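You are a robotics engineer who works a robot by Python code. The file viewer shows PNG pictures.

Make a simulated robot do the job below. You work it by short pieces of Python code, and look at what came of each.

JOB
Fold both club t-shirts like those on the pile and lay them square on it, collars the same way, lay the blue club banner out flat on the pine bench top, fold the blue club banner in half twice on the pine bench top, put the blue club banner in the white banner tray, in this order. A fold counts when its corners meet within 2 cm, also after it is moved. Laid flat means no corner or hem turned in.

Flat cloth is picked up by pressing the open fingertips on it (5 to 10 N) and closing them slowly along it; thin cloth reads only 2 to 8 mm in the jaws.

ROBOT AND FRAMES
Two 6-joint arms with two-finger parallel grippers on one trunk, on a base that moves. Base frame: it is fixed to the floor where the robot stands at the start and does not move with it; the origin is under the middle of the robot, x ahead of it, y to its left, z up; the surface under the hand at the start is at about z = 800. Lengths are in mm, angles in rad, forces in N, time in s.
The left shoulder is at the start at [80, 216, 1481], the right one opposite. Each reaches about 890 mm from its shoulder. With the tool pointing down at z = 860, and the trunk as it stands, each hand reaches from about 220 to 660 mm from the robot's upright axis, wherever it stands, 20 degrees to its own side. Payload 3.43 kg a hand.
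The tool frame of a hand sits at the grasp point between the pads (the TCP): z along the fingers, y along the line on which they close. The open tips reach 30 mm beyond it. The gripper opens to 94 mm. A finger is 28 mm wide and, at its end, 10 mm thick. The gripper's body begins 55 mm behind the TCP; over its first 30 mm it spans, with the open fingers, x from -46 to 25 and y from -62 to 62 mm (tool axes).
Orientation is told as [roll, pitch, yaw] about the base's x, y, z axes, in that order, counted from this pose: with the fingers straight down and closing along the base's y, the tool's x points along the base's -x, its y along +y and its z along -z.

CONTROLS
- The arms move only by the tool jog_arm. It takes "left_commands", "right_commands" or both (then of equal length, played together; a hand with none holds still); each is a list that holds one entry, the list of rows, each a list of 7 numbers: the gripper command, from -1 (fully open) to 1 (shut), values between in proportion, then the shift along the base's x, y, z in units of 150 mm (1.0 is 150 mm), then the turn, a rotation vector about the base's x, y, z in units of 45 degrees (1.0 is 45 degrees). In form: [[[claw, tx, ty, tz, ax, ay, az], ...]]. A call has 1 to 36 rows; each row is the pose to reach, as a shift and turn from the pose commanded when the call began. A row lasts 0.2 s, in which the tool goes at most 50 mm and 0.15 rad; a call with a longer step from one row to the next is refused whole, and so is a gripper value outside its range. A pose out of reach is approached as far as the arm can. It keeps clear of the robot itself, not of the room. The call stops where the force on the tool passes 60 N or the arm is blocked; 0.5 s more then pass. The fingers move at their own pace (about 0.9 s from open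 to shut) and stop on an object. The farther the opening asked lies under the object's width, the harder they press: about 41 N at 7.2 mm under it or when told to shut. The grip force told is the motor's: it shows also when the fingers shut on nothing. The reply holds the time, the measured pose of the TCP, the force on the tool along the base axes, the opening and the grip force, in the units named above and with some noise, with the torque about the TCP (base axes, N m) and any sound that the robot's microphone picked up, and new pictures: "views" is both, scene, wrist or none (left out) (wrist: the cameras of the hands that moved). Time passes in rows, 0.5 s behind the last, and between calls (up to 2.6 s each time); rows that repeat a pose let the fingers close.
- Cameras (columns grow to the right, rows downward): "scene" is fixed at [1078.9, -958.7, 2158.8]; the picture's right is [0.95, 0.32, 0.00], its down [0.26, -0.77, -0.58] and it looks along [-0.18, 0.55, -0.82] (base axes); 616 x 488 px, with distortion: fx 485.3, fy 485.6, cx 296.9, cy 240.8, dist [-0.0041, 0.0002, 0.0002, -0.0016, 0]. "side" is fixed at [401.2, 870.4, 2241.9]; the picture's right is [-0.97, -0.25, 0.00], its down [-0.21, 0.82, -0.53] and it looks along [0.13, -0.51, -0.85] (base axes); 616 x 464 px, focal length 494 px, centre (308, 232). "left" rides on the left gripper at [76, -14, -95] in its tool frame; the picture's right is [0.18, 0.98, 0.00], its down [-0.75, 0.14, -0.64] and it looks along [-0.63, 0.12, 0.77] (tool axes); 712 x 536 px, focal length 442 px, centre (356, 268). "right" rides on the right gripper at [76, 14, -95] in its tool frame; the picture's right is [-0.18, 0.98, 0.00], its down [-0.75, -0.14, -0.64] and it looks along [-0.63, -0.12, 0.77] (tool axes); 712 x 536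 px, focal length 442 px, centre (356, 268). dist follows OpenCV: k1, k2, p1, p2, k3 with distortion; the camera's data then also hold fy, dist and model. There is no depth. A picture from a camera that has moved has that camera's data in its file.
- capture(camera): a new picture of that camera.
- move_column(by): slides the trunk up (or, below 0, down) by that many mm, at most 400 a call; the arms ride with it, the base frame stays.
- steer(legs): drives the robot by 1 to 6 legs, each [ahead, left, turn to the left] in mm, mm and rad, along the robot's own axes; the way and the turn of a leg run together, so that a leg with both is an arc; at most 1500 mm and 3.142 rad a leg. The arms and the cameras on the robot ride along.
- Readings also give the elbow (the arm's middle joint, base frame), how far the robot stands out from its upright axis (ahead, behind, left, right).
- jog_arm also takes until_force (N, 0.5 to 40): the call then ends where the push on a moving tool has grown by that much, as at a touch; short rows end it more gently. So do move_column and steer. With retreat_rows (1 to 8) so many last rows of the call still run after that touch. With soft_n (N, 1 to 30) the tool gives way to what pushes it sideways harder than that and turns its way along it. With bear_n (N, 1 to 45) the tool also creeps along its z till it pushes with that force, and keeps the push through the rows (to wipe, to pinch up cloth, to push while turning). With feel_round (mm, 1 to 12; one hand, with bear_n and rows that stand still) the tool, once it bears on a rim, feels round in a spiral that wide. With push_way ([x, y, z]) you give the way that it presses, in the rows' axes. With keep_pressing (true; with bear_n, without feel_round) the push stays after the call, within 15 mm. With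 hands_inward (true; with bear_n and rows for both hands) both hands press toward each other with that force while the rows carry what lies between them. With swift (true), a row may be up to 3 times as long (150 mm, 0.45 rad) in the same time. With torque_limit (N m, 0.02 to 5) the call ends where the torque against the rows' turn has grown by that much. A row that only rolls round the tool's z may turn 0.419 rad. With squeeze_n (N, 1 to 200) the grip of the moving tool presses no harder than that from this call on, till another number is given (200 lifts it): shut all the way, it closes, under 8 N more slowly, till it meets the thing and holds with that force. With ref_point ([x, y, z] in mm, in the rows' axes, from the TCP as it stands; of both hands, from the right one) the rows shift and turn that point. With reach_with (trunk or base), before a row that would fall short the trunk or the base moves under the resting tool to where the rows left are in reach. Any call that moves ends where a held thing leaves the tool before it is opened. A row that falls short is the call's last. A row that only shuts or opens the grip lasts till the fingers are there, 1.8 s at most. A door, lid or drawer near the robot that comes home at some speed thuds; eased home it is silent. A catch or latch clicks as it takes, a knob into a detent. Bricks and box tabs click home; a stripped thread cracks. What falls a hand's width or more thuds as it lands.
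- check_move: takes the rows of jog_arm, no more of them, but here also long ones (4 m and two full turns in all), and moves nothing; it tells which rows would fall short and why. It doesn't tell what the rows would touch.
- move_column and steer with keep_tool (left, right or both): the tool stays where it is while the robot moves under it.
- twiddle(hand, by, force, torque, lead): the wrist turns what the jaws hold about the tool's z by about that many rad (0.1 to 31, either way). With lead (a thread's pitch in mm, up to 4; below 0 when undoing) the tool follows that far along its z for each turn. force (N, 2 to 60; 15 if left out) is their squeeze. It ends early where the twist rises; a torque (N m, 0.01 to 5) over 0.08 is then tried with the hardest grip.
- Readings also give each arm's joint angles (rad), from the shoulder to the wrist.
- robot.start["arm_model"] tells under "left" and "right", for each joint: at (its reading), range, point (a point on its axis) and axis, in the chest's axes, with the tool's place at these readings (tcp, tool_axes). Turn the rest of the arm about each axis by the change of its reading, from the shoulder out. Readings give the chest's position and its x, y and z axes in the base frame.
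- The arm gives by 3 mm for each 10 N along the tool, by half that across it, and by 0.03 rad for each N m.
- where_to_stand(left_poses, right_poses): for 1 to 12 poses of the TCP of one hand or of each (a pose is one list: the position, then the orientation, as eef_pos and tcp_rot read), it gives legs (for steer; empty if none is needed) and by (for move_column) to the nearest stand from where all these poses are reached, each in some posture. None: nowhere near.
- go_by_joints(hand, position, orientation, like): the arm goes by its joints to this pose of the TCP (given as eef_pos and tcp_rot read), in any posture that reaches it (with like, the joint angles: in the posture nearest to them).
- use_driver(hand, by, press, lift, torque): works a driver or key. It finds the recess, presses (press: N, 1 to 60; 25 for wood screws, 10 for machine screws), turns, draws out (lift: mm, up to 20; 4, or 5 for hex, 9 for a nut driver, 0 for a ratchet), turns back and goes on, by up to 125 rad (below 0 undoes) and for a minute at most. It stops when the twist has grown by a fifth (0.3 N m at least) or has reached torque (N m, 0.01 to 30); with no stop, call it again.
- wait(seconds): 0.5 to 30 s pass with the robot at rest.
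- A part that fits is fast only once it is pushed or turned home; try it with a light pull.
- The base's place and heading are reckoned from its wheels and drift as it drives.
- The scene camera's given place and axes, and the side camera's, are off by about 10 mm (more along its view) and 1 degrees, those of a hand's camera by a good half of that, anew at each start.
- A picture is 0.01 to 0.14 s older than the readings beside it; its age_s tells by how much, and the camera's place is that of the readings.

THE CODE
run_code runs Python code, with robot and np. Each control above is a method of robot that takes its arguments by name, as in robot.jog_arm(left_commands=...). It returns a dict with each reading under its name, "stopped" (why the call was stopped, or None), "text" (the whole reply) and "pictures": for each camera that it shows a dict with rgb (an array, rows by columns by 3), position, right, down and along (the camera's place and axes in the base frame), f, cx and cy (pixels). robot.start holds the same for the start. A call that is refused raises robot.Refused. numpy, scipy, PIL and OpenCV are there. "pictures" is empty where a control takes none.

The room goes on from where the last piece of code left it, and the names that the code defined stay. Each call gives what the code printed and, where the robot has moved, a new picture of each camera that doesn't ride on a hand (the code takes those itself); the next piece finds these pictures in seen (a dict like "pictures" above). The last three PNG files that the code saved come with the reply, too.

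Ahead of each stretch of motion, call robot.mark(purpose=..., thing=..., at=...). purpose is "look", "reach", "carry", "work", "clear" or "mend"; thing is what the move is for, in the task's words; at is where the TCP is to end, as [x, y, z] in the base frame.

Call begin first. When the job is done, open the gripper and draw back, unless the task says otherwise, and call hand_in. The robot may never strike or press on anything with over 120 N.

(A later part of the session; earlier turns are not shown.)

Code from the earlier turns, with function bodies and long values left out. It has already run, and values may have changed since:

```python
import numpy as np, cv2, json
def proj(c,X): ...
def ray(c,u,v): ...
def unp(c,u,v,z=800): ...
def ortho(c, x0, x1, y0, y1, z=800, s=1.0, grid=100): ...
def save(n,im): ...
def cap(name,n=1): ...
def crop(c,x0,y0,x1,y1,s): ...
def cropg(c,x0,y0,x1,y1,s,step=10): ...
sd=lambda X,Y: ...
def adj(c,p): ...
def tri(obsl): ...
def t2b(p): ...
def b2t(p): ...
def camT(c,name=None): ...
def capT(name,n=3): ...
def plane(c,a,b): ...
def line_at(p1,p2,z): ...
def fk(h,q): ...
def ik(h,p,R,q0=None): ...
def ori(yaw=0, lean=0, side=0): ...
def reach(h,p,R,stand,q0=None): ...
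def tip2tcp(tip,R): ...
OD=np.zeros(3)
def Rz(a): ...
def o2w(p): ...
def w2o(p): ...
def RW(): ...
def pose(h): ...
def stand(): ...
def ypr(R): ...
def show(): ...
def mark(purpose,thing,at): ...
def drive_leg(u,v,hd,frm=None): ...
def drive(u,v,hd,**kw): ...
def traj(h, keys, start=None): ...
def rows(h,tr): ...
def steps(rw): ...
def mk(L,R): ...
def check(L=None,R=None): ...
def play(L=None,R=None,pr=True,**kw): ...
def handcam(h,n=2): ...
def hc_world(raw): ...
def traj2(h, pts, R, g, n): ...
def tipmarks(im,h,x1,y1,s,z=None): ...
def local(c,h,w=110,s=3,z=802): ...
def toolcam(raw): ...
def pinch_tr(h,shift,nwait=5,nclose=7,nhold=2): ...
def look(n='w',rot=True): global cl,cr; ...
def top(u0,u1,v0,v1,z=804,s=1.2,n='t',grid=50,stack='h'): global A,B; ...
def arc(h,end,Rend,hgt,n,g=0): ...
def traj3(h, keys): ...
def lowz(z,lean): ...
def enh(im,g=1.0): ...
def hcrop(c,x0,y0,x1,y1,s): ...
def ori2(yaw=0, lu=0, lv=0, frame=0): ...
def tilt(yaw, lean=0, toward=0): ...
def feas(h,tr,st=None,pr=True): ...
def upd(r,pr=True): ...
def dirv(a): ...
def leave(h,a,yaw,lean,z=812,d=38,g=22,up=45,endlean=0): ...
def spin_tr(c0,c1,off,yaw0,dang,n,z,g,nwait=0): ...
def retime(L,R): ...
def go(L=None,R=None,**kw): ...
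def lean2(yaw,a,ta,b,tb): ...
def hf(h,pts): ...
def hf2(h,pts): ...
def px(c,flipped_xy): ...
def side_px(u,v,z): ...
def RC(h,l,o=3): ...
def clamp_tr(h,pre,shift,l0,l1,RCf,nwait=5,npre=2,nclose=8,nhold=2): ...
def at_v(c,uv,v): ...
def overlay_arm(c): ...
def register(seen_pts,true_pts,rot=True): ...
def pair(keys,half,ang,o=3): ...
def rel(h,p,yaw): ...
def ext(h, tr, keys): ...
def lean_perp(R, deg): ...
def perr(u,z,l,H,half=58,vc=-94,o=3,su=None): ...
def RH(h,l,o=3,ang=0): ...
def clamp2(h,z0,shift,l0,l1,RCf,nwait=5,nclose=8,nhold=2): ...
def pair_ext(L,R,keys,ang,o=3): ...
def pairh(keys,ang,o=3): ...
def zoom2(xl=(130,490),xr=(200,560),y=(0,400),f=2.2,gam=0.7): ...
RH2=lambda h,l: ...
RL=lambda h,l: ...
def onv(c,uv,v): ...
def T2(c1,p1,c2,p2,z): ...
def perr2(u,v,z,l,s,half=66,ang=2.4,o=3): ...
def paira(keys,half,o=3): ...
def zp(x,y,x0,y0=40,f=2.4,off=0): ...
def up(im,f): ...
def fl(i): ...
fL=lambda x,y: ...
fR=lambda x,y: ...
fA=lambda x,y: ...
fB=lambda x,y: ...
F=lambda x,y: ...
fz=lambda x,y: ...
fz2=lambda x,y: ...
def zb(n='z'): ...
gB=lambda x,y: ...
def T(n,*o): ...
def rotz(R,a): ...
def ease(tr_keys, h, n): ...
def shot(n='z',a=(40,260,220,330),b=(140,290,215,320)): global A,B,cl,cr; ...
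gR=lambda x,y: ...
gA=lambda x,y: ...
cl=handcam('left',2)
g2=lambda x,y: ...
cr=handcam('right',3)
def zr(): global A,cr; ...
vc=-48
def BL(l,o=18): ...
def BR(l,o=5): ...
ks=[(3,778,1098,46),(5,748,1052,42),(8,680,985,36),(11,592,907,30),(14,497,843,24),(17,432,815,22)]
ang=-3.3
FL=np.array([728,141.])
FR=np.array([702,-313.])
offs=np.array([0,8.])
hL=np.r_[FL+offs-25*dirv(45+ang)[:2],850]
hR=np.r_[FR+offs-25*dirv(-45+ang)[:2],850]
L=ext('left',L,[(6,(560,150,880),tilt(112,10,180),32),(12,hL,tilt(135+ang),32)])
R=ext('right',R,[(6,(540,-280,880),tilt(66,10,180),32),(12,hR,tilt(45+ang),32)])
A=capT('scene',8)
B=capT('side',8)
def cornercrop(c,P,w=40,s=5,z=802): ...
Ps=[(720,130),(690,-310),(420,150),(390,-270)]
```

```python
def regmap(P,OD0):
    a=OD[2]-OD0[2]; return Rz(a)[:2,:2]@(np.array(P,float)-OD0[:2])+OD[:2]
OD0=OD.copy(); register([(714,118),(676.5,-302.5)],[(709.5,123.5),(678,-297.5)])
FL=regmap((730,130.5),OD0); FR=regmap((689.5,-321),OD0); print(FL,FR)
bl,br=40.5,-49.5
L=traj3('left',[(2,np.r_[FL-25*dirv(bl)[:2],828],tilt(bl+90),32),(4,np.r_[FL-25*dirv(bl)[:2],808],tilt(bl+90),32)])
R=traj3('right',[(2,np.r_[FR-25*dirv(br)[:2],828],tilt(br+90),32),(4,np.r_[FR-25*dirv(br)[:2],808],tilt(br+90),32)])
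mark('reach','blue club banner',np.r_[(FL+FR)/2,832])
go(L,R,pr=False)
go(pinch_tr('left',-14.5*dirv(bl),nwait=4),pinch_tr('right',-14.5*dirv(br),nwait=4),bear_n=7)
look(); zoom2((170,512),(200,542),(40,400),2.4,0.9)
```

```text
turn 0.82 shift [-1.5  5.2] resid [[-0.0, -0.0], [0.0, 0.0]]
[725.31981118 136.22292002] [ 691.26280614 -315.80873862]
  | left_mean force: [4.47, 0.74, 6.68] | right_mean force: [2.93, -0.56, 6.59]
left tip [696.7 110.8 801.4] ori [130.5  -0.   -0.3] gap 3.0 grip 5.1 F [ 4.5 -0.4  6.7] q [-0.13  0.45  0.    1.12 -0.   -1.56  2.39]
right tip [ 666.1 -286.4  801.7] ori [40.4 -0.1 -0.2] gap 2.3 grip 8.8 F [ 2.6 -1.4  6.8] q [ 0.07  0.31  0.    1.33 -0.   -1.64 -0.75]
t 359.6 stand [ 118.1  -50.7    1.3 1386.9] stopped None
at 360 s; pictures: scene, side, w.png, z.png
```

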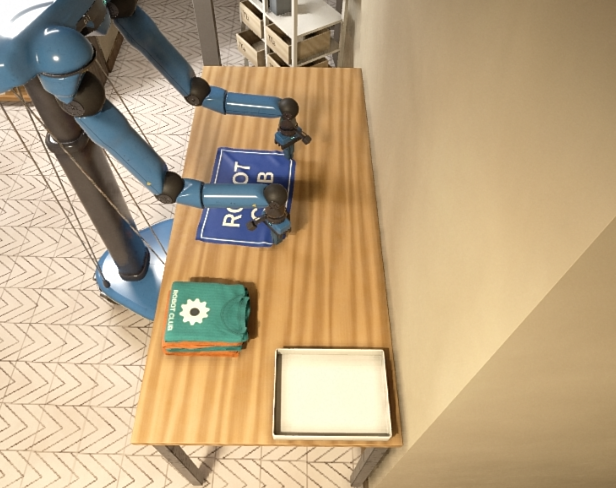

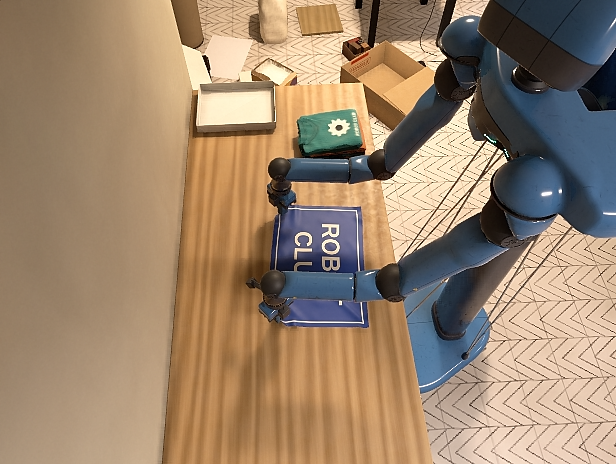

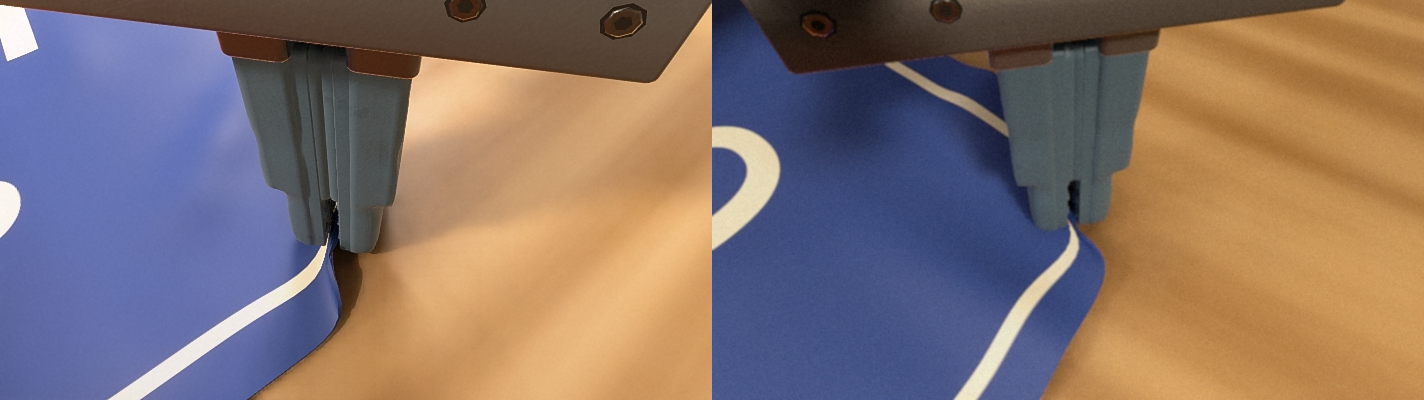

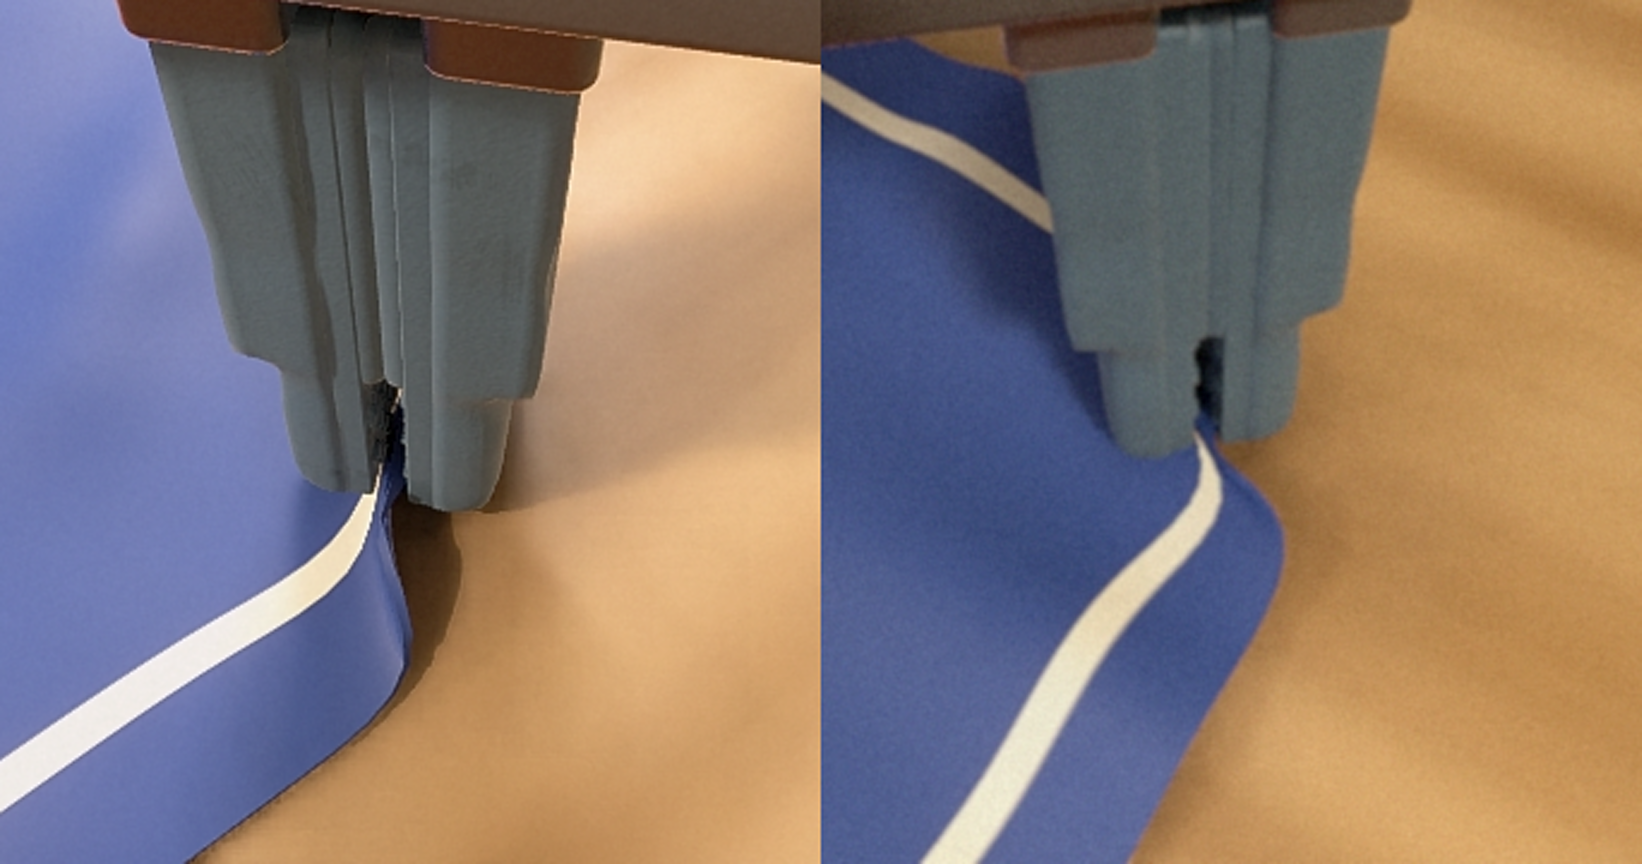

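```python
top(330,830,-350,260,z=802,s=1.4)
save('z',np.vstack([np.hstack([cornercrop(A,P) for P in Ps[2:]]),np.hstack([cornercrop(B,P) for P in Ps[2:]])]))
```

```text
at 360 s; pictures: t.png, z.png
```

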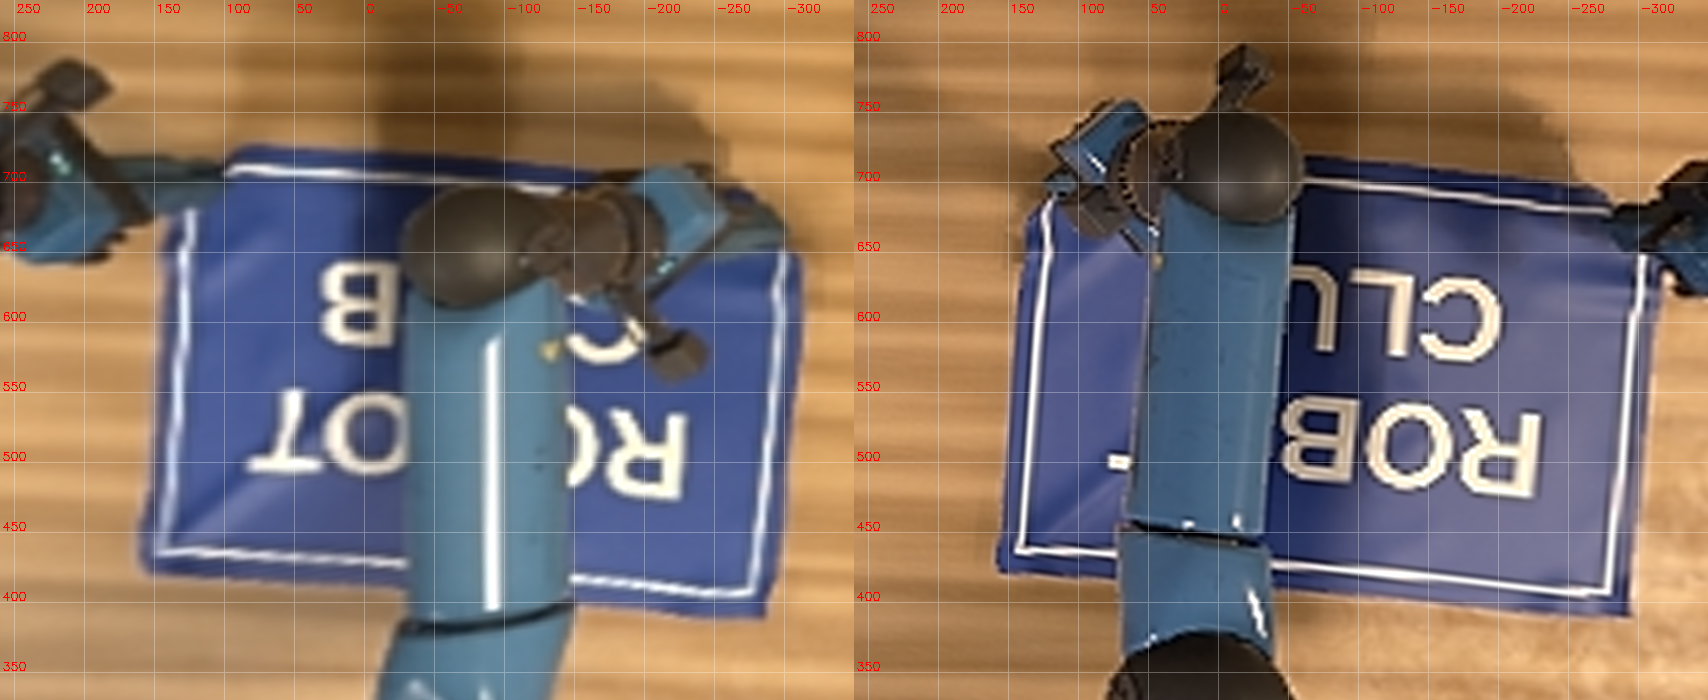

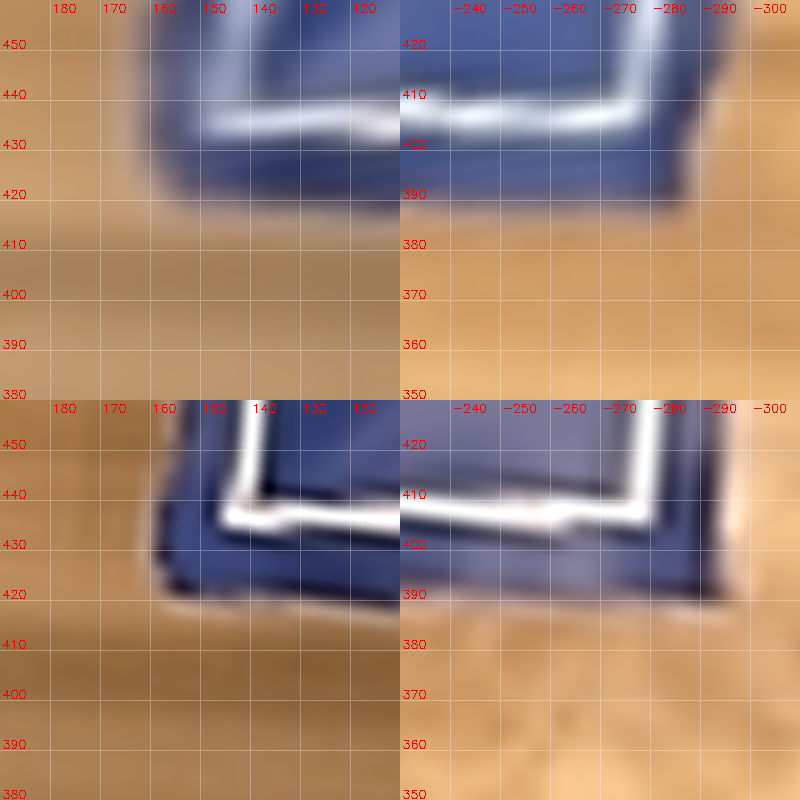

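```python
def foldpath(h,p1,yaw0,dyaw,toward1,prof,toward0=180):
    p0=pose(h)[0]; keys=[]
    for n,s,z,l,f in prof:
        q=p0[:2]+(np.array(p1)-p0[:2])*s
        keys.append((n,np.r_[q,z],tilt(yaw0+dyaw*f,l,toward0+(toward1-toward0)*f),0))
    return traj3(h,keys)
prof=[(3,0.08,848,5,0.12),(6,0.27,897,12,0.35),(9,0.52,911,16,0.6),(12,0.77,880,19,0.85),(14,0.92,842,21,0.97),(16,1.0,819,22,1.0)]
L=foldpath('left',(453.5,133.2),130.5,-90,140,prof); R=foldpath('right',(426,-262),40.5,90,215,prof)
feas('left',L);feas('right',R)
mark('work','blue club banner',(440,-64,846))
go(L,R); look(); top(330,680,-350,260,z=808,s=1.4)
save('l',np.hstack([local(cl,'left',w=80,s=4,z=802),local(cr,'right',w=80,s=4,z=802)]))
```

```text
left err 0.0 at 6 qmin [-0.14 -0.45  0.    1.23 -0.   -1.79  0.58] qmax [ 0.1   0.4   0.    2.18  0.28 -1.4   2.33]
right err 0.0 at 12 qmin [ 0.07 -0.56  0.    1.43 -0.   -1.81 -2.61] qmax [ 0.33  0.27  0.    2.27  0.31 -1.38 -0.81]
Traceback (most recent call last):
  File "code137", line 11, in <module>
    go(L,R); look(); top(330,680,-350,260,z=808,s=1.4)
    ~~^^^^^
  File "code40", line 16, in go
    if 'every row is in reach' not in r['text']: raise RuntimeError(r['text'])
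                                                 ^^^^^^^^^^^^^^^^^^^^^^^^^^^^^
RuntimeError: right hand would fall short: row 16 (row 16: the arm would meet the robot's body; short by 14.0 mm and 0.035 rad; the last pose is in reach with the trunk moved by 100.0 mm; with reach_with the robot looks for a place from which the rows are in reach)
at 360 s; pictures: scene, side
```

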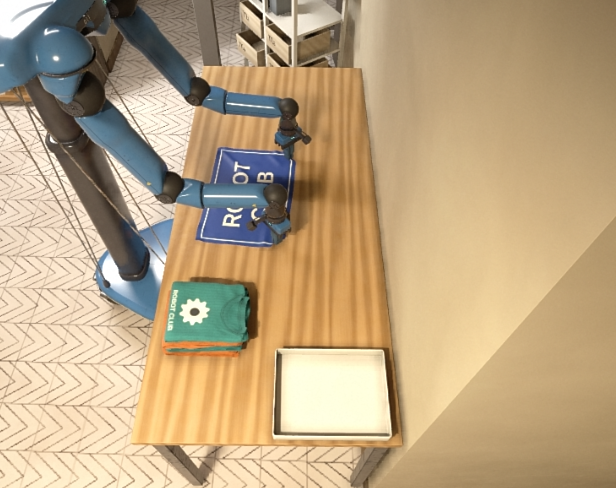

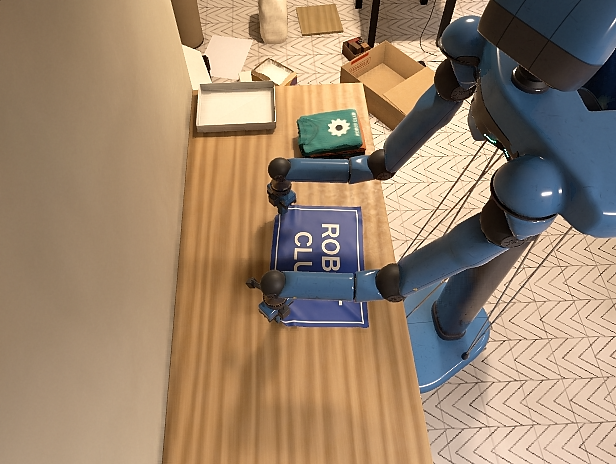

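```python
profR=[(n,s,z,min(l,15),f) for n,s,z,l,f in prof]
L=foldpath('left',(453.5,133.2),130.5,-90,140,prof); R=foldpath('right',(426,-262),40.5,90,205,profR)
feas('left',L);feas('right',R)
go(L,R); look(); top(330,680,-350,260,z=808,s=1.4)
save('l',np.hstack([local(cl,'left',w=80,s=4,z=802),local(cr,'right',w=80,s=4,z=802)]))
```

```text
left err 0.0 at 6 qmin [-0.14 -0.45  0.    1.23 -0.   -1.79  0.58] qmax [ 0.1   0.4   0.    2.18  0.28 -1.4   2.33]
right err 0.0 at 13 qmin [ 0.07 -0.53  0.    1.43 -0.   -1.82 -2.42] qmax [ 0.16  0.27  0.    2.26  0.14 -1.44 -0.81]
left tip [451.6 133.  815.6] ori [ 41.4   3.7 -21.4] gap 2.6 grip 4.1 F [ 3.4  0.3 -0.6] q [ 0.09 -0.46  0.    2.11  0.27 -1.39  0.58]
right tip [ 424.7 -261.5  815.6] ori [130.1  -3.7 -14.3] gap 2.3 grip 8.4 F [ 2.4 -0.2  1.2] q [ 0.16 -0.52  0.    2.17  0.14 -1.44 -2.42]
t 363.3 stand [ 118.1  -50.7    1.3 1386.9] stopped None
at 363 s; pictures: scene, side, w.png, t.png, l.png
```

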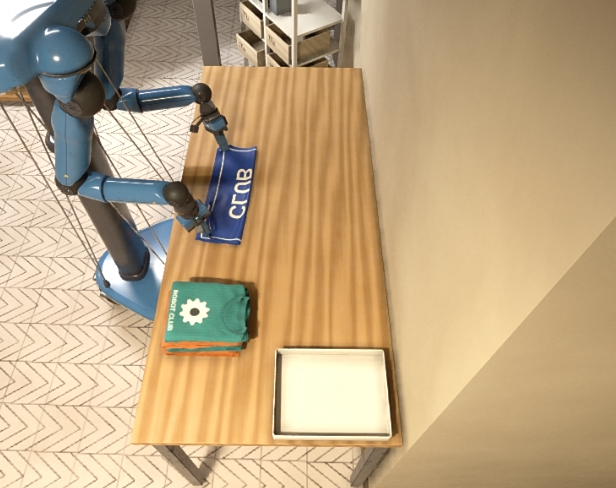

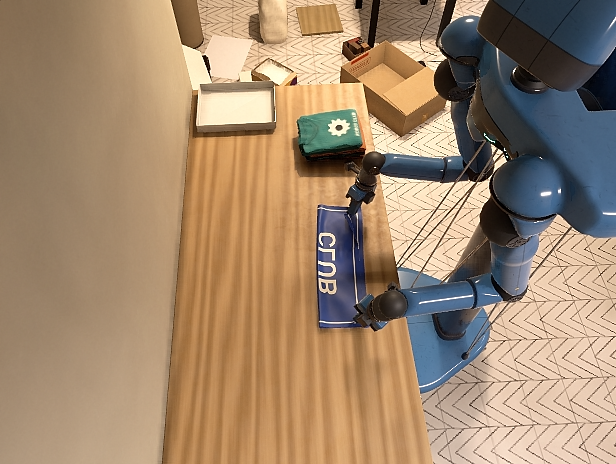

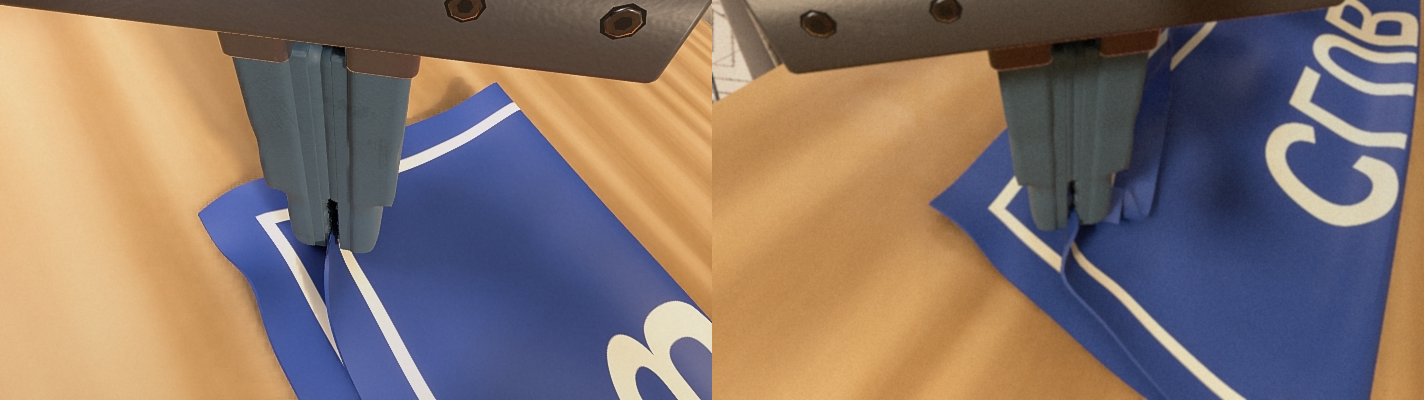

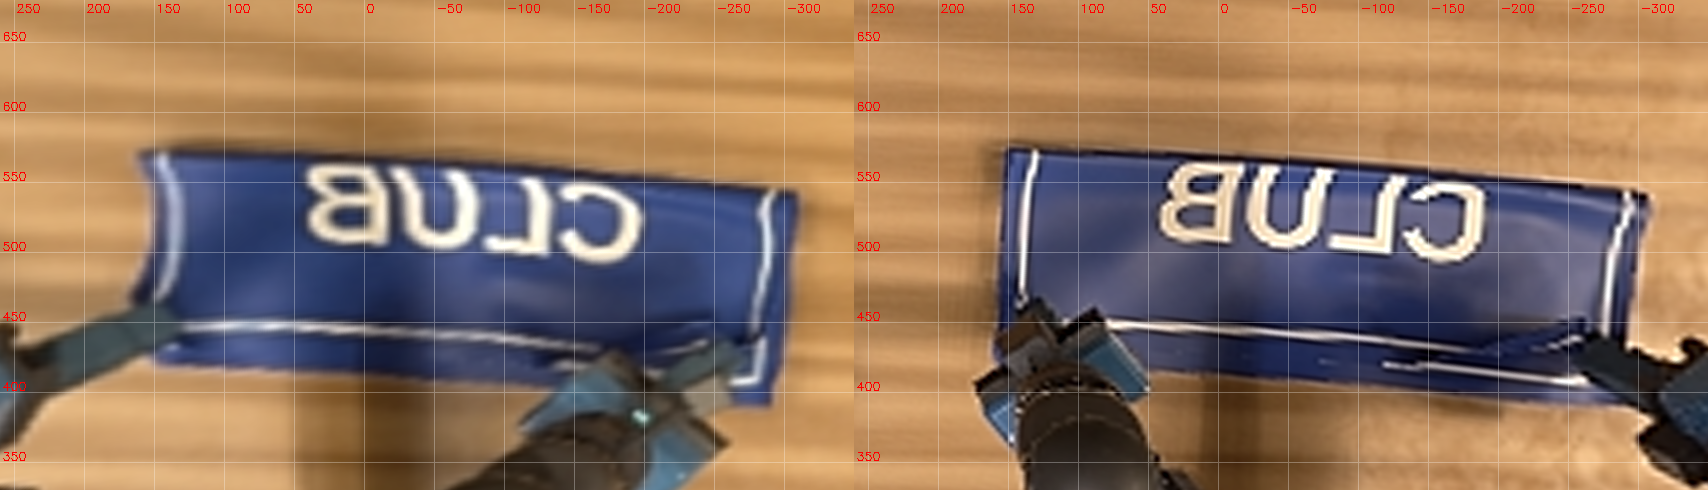

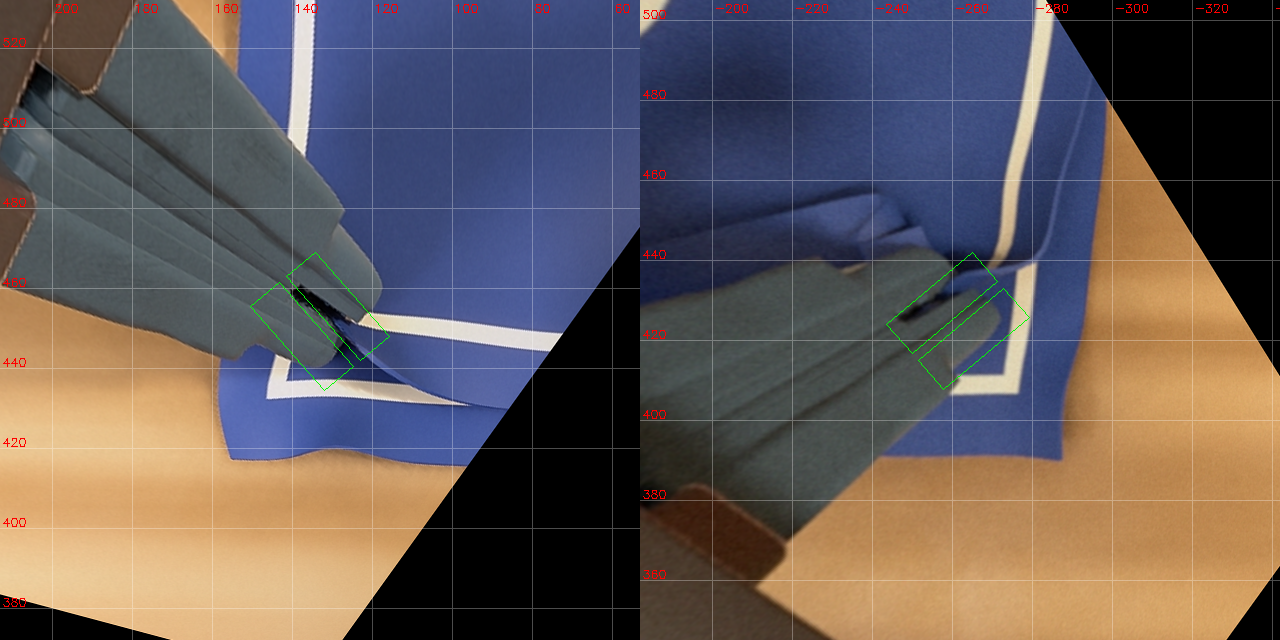

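```python
L=traj3('left',[(2,(447,133.5,834),tilt(40.5,21,140),0),(4,(440,134,828),tilt(40.5,21,140),0),(6,(438.5,134,813),tilt(40.5,20,137),0)])
R=traj3('right',[(2,(420,-262,834),tilt(130.5,14,208),0),(4,(413,-262,828),tilt(130.5,12,212),0),(6,(411.5,-262,813),tilt(130.5,12,215),0)])
go(L,R); look(); top(330,680,-350,260,z=806,s=1.4)
save('l',np.hstack([local(cl,'left',w=80,s=4,z=804),local(cr,'right',w=80,s=4,z=804)]))
```

```text
left tip [439.1 133.7 813.3] ori [ 40.9   2.2 -20.1] gap 2.6 grip 4.1 F [ 1.4 -0.8  0.3] q [ 0.1  -0.47  0.    2.12  0.27 -1.42  0.57]
right tip [ 411.6 -262.   812.3] ori [130.1  -1.2 -12. ] gap 2.3 grip 7.6 F [ 0.2 -0.5  1.4] q [ 0.17 -0.52  0.    2.17  0.14 -1.49 -2.42]
t 365.1 stand [ 118.1  -50.7    1.3 1386.9] stopped None
at 365 s; pictures: scene, side, w.png, t.png, l.png
```

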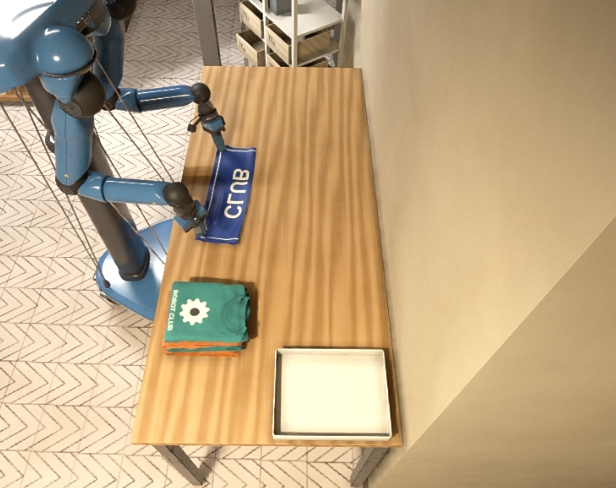

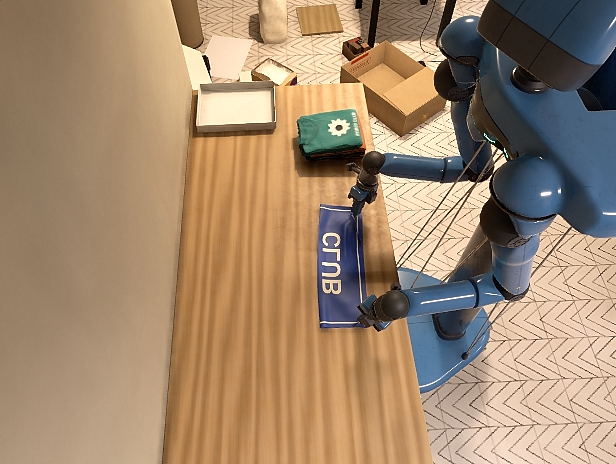

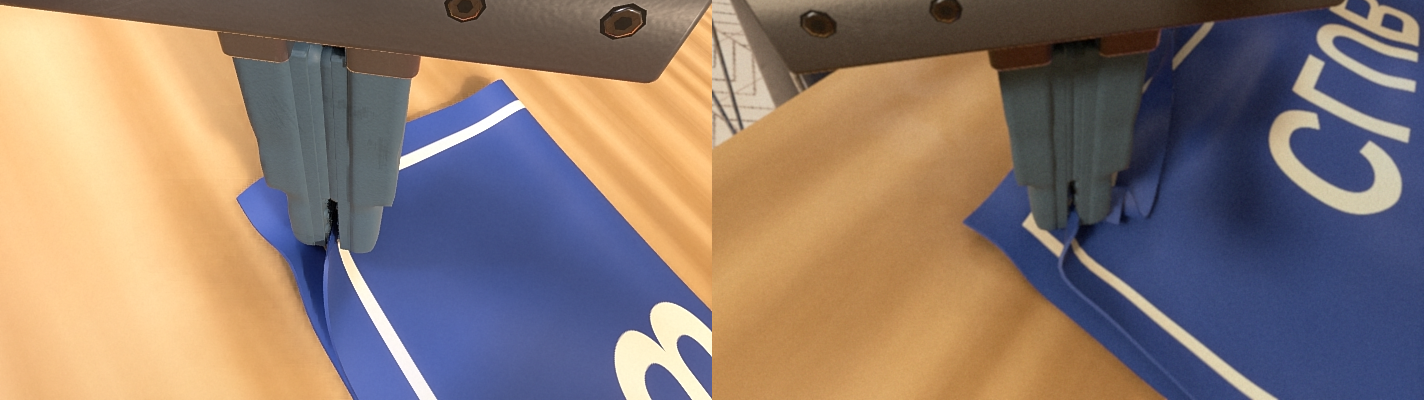

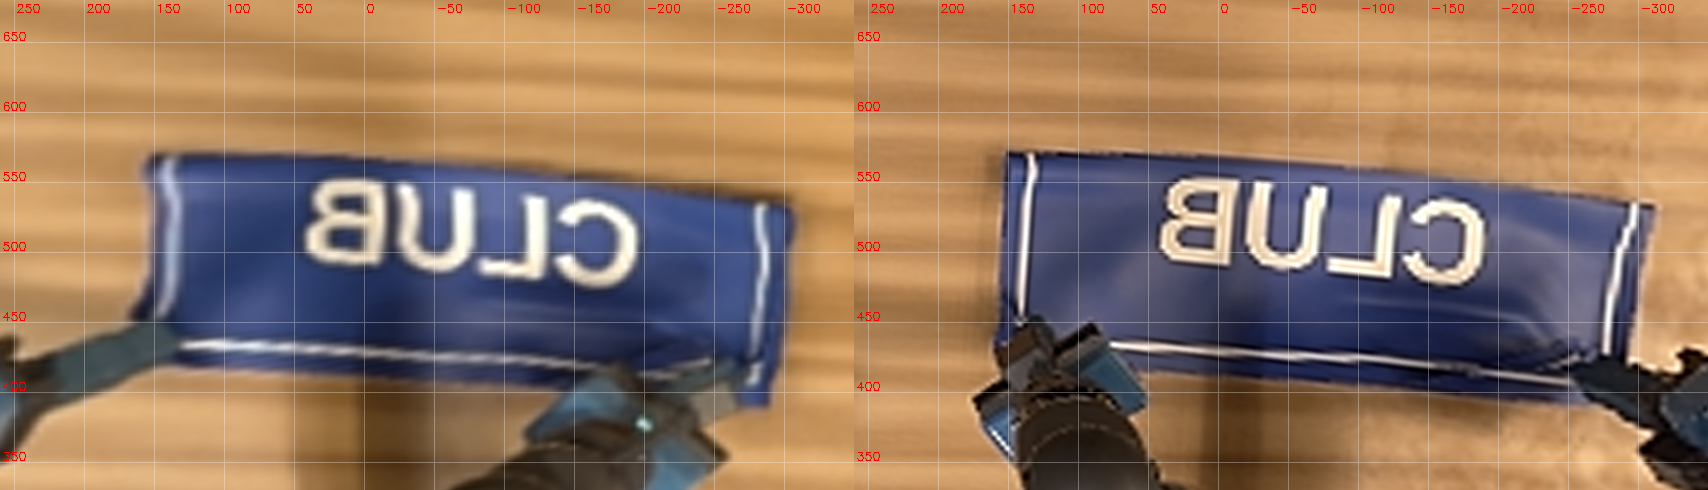

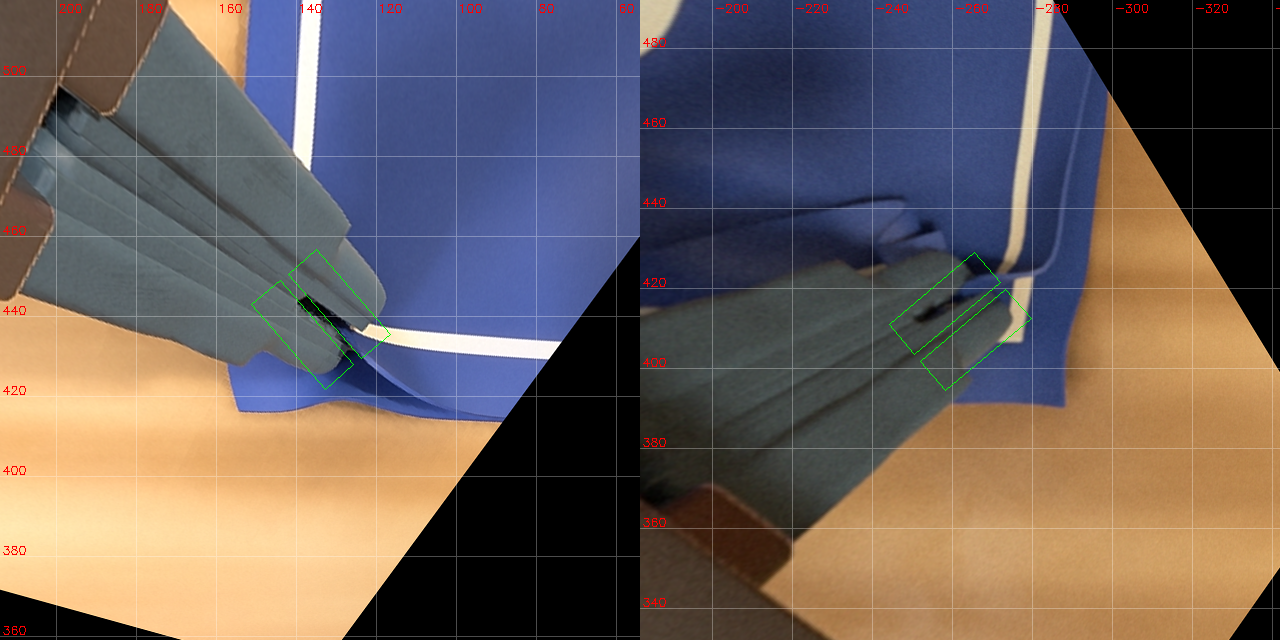

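```python
c0=np.array([479.,-73.]); ax=dirv(86.1)[:2]
L=leave('left',135,41,20,z=811,d=32,endlean=5,up=35); R=leave('right',212,130,12,z=811,d=34,endlean=2,up=35)
L=ext('left',L,[(6,np.r_[c0+180*ax,864],tilt(25),60)]); R=ext('right',R,[(6,np.r_[c0-180*ax,864],tilt(135),60)])
feas('left',L);feas('right',R)
mark('clear','blue club banner',np.r_[c0,894])
go(L,R); look(); top(330,680,-350,260,z=806,s=1.4)
save('l',np.hstack([local(cl,'left',w=110,s=3,z=804),local(cr,'right',w=110,s=3,z=804)]))
```

```text
left err 0.0 at 1 qmin [-0.22 -0.44  0.    2.05  0.   -1.93  0.63] qmax [ 0.05 -0.12  0.    2.24  0.21 -1.49  0.71]
right err 0.0 at 5 qmin [-0.02 -0.54  0.    2.15  0.   -1.92 -2.44] qmax [ 0.2  -0.23  0.    2.3   0.08 -1.56 -2.3 ]
left tip [490.3 107.  863.9] ori [25.  -0.   0.1] gap 59.7 grip 0.2 F [ 2.2  1.2 -1.4] q [-0.22 -0.12  0.    2.05 -0.   -1.93  0.63]
right tip [ 466.1 -252.7  865.2] ori [135.2  -0.3   0. ] gap 60.1 grip 0.0 F [-0.   1.   1.4] q [-0.03 -0.23  0.    2.15 -0.   -1.92 -2.31]
t 368.6 stand [ 118.1  -50.7    1.3 1386.9] stopped None
at 369 s; pictures: scene, side, w.png, t.png, l.png
```

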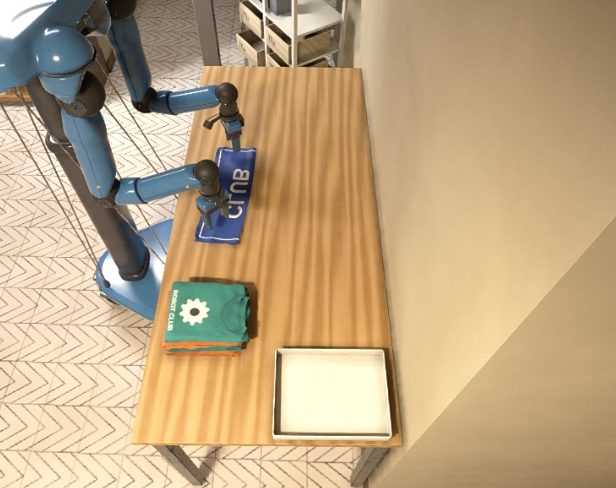

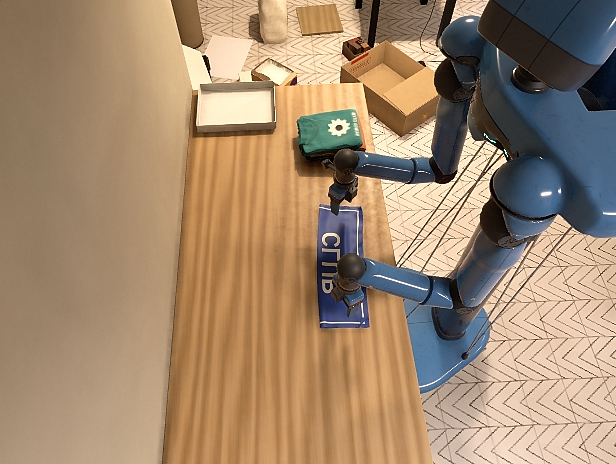

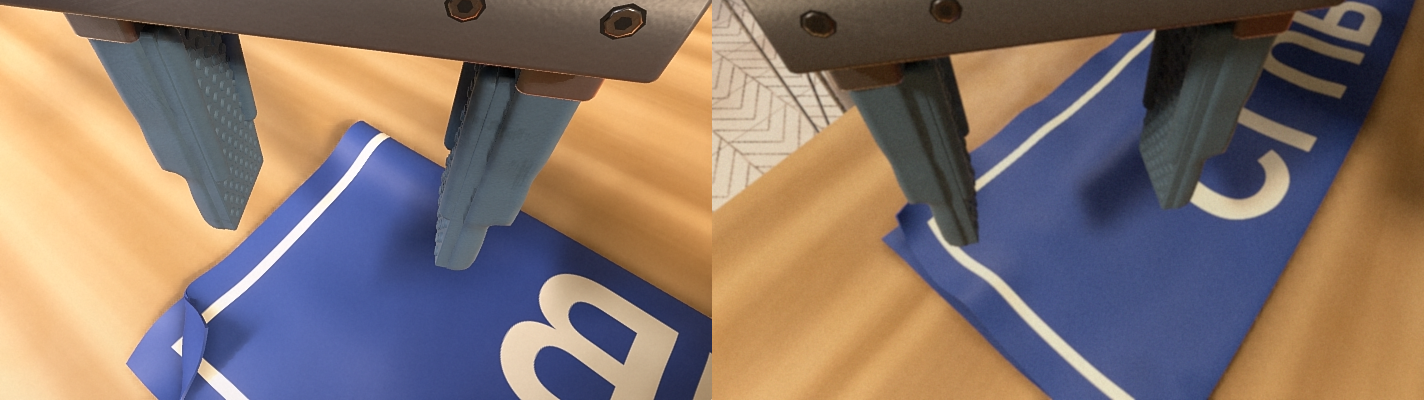

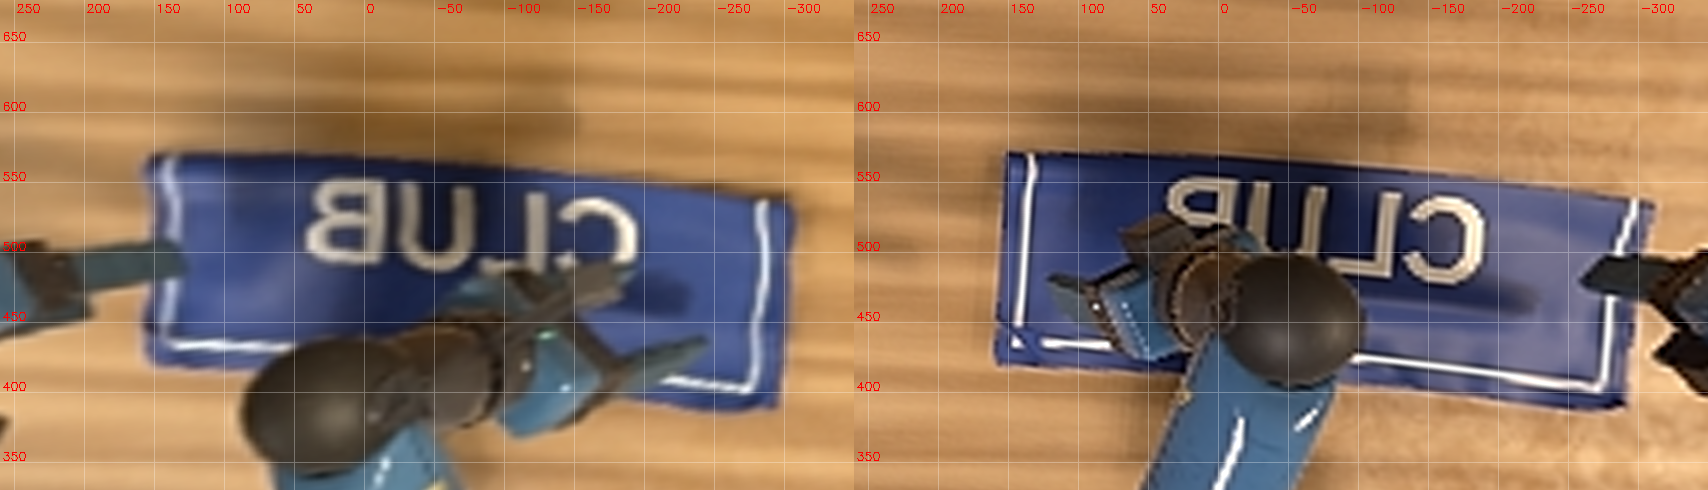

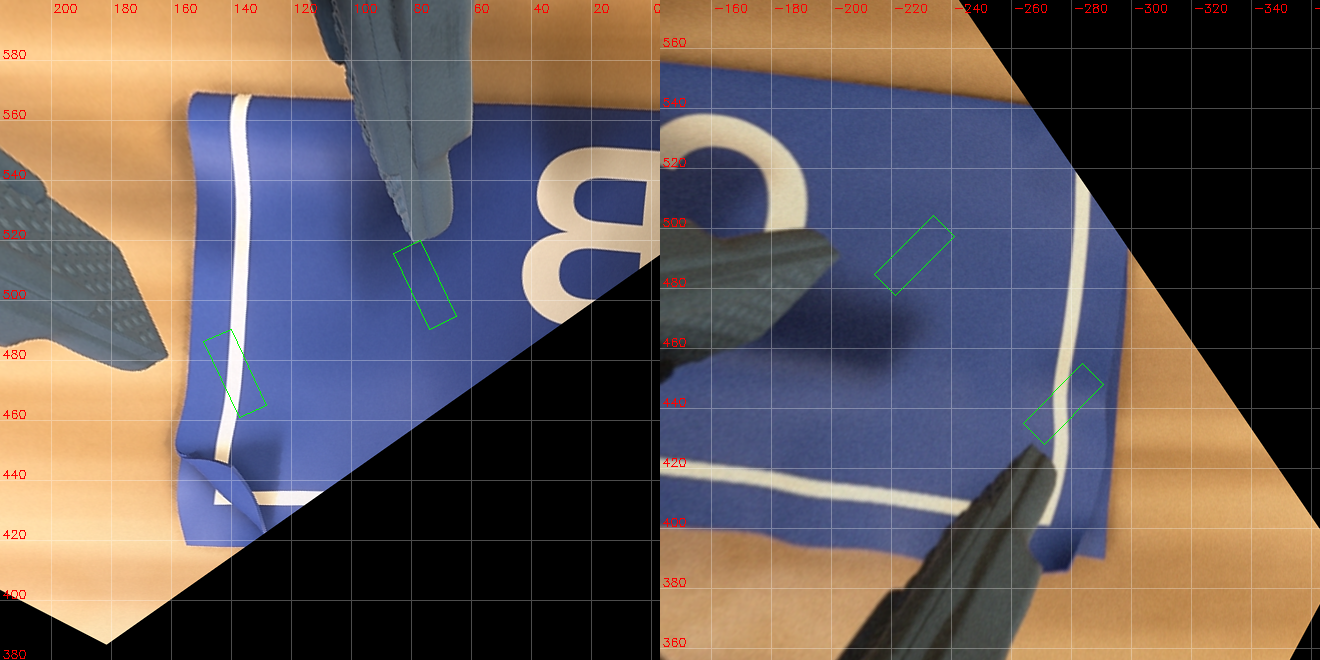

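```python
cl=handcam('left',4); cr=handcam('right',6)
a=up(np.ascontiguousarray(cl['rgb'][::-1,::-1][400:536,105:265]),6); b=up(np.ascontiguousarray(cr['rgb'][::-1,::-1][320:456,155:295]),6)
save('z',(255*(np.hstack([a,b])/255.)**0.7).astype(np.uint8))
A=capT('scene',8);B=capT('side',8)
save('t',np.hstack([up(A['rgb'][140:165,205:235],24),up(B['rgb'][308:333,348:378],24)]))
```

```text
at 369 s; pictures: z.png, t.png
```

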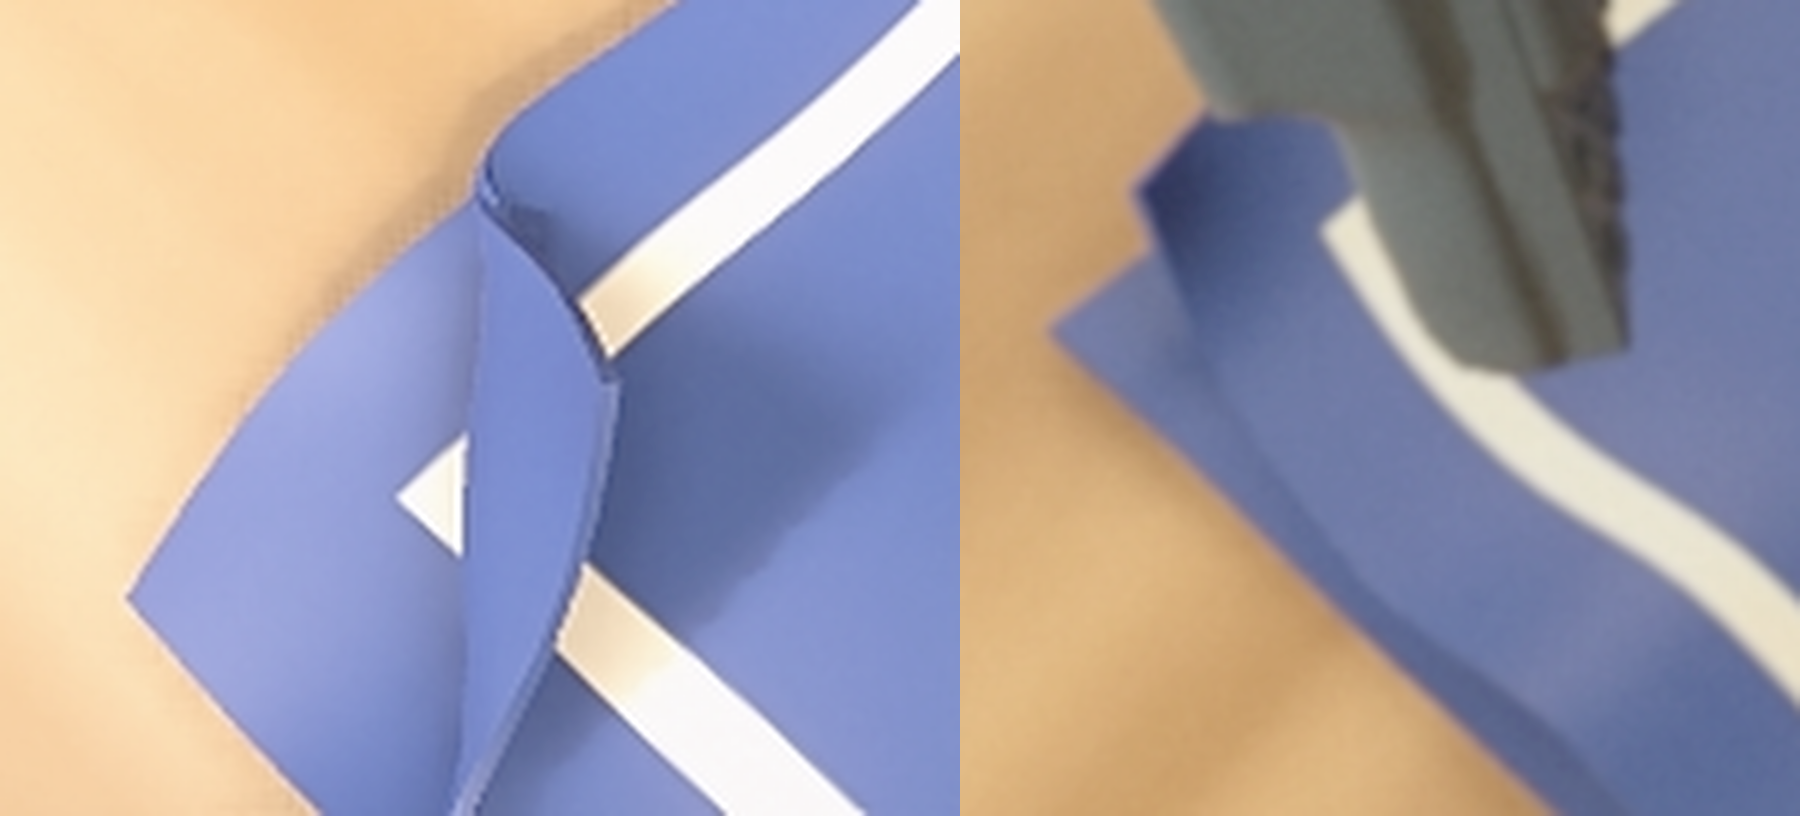

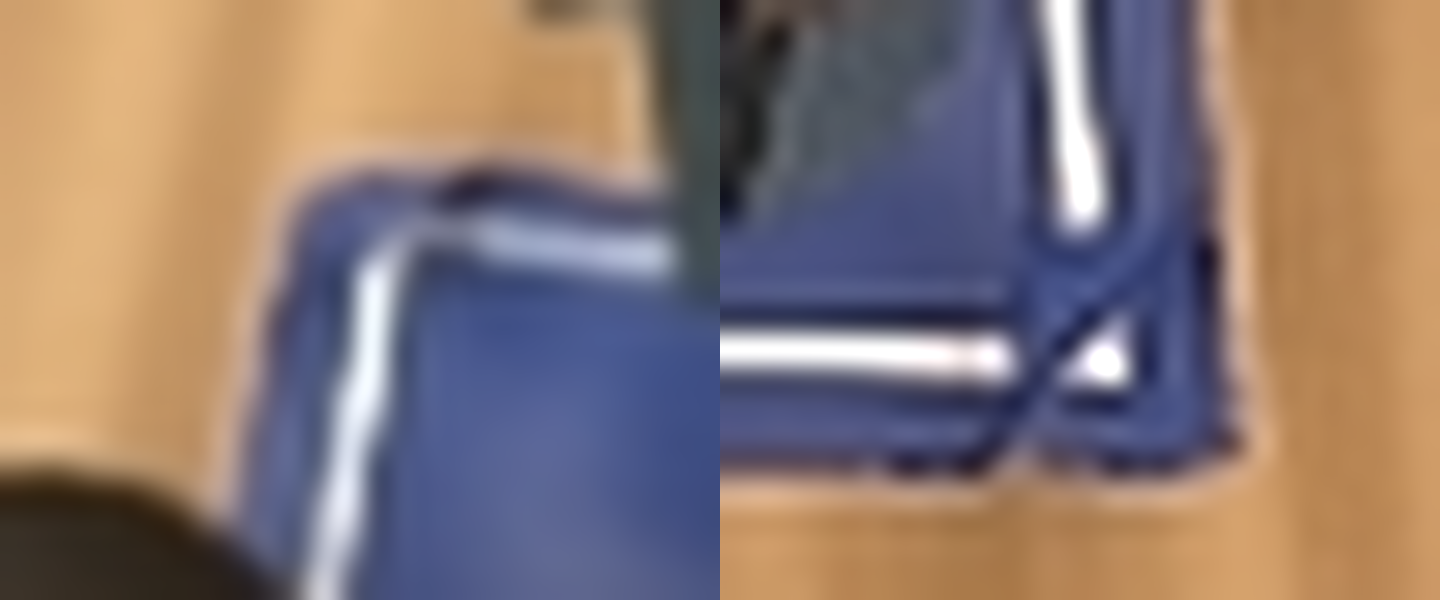

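```python
tl=np.array([417,155.]); tr_=np.array([383,-280.]); dl=dirv(-49)[:2]; dr=dirv(41)[:2]
PL=lambda s,z: np.r_[tl+(s+35)*dl,z]; PR=lambda s,z: np.r_[tr_+(s+35)*dr,z]
mark('mend','blue club banner',PL(15,836))
go(traj3('left',[(3,PL(52,862),tilt(41),60)]),traj3('right',[(3,PR(36,862),tilt(131),60)]),pr=False)
upd(robot.move_column(by=-45))
L=traj3('left',[(2,PL(50,807),tilt(41),60),(7,PL(15,806),tilt(41),60)]); R=traj3('right',[(2,PR(35,808),tilt(131),60),(7,PR(9,806),tilt(131),60)])
go(L,R); look(); save('l',np.hstack([local(cl,'left',w=80,s=4,z=803),local(cr,'right',w=80,s=4,z=803)]))
```

```text
left tip [449.7 117.  805.4] ori [41.2 -0.2 -0.3] gap 59.7 grip 0.1 F [ 2.  -1.   0.3] q [-0.21 -0.25  0.    2.12  0.01 -1.87  0.9 ]
right tip [ 416.1 -251.2  806. ] ori [131.1  -0.1   0. ] gap 60.1 grip 0.1 F [ 0.6  1.8 -0.2] q [-0.04 -0.38  0.    2.22 -0.   -1.84 -2.22]
t 372.4 stand [ 118.1  -50.7    1.3 1342.2] stopped None
at 372 s; pictures: scene, side, w.png, l.png
```

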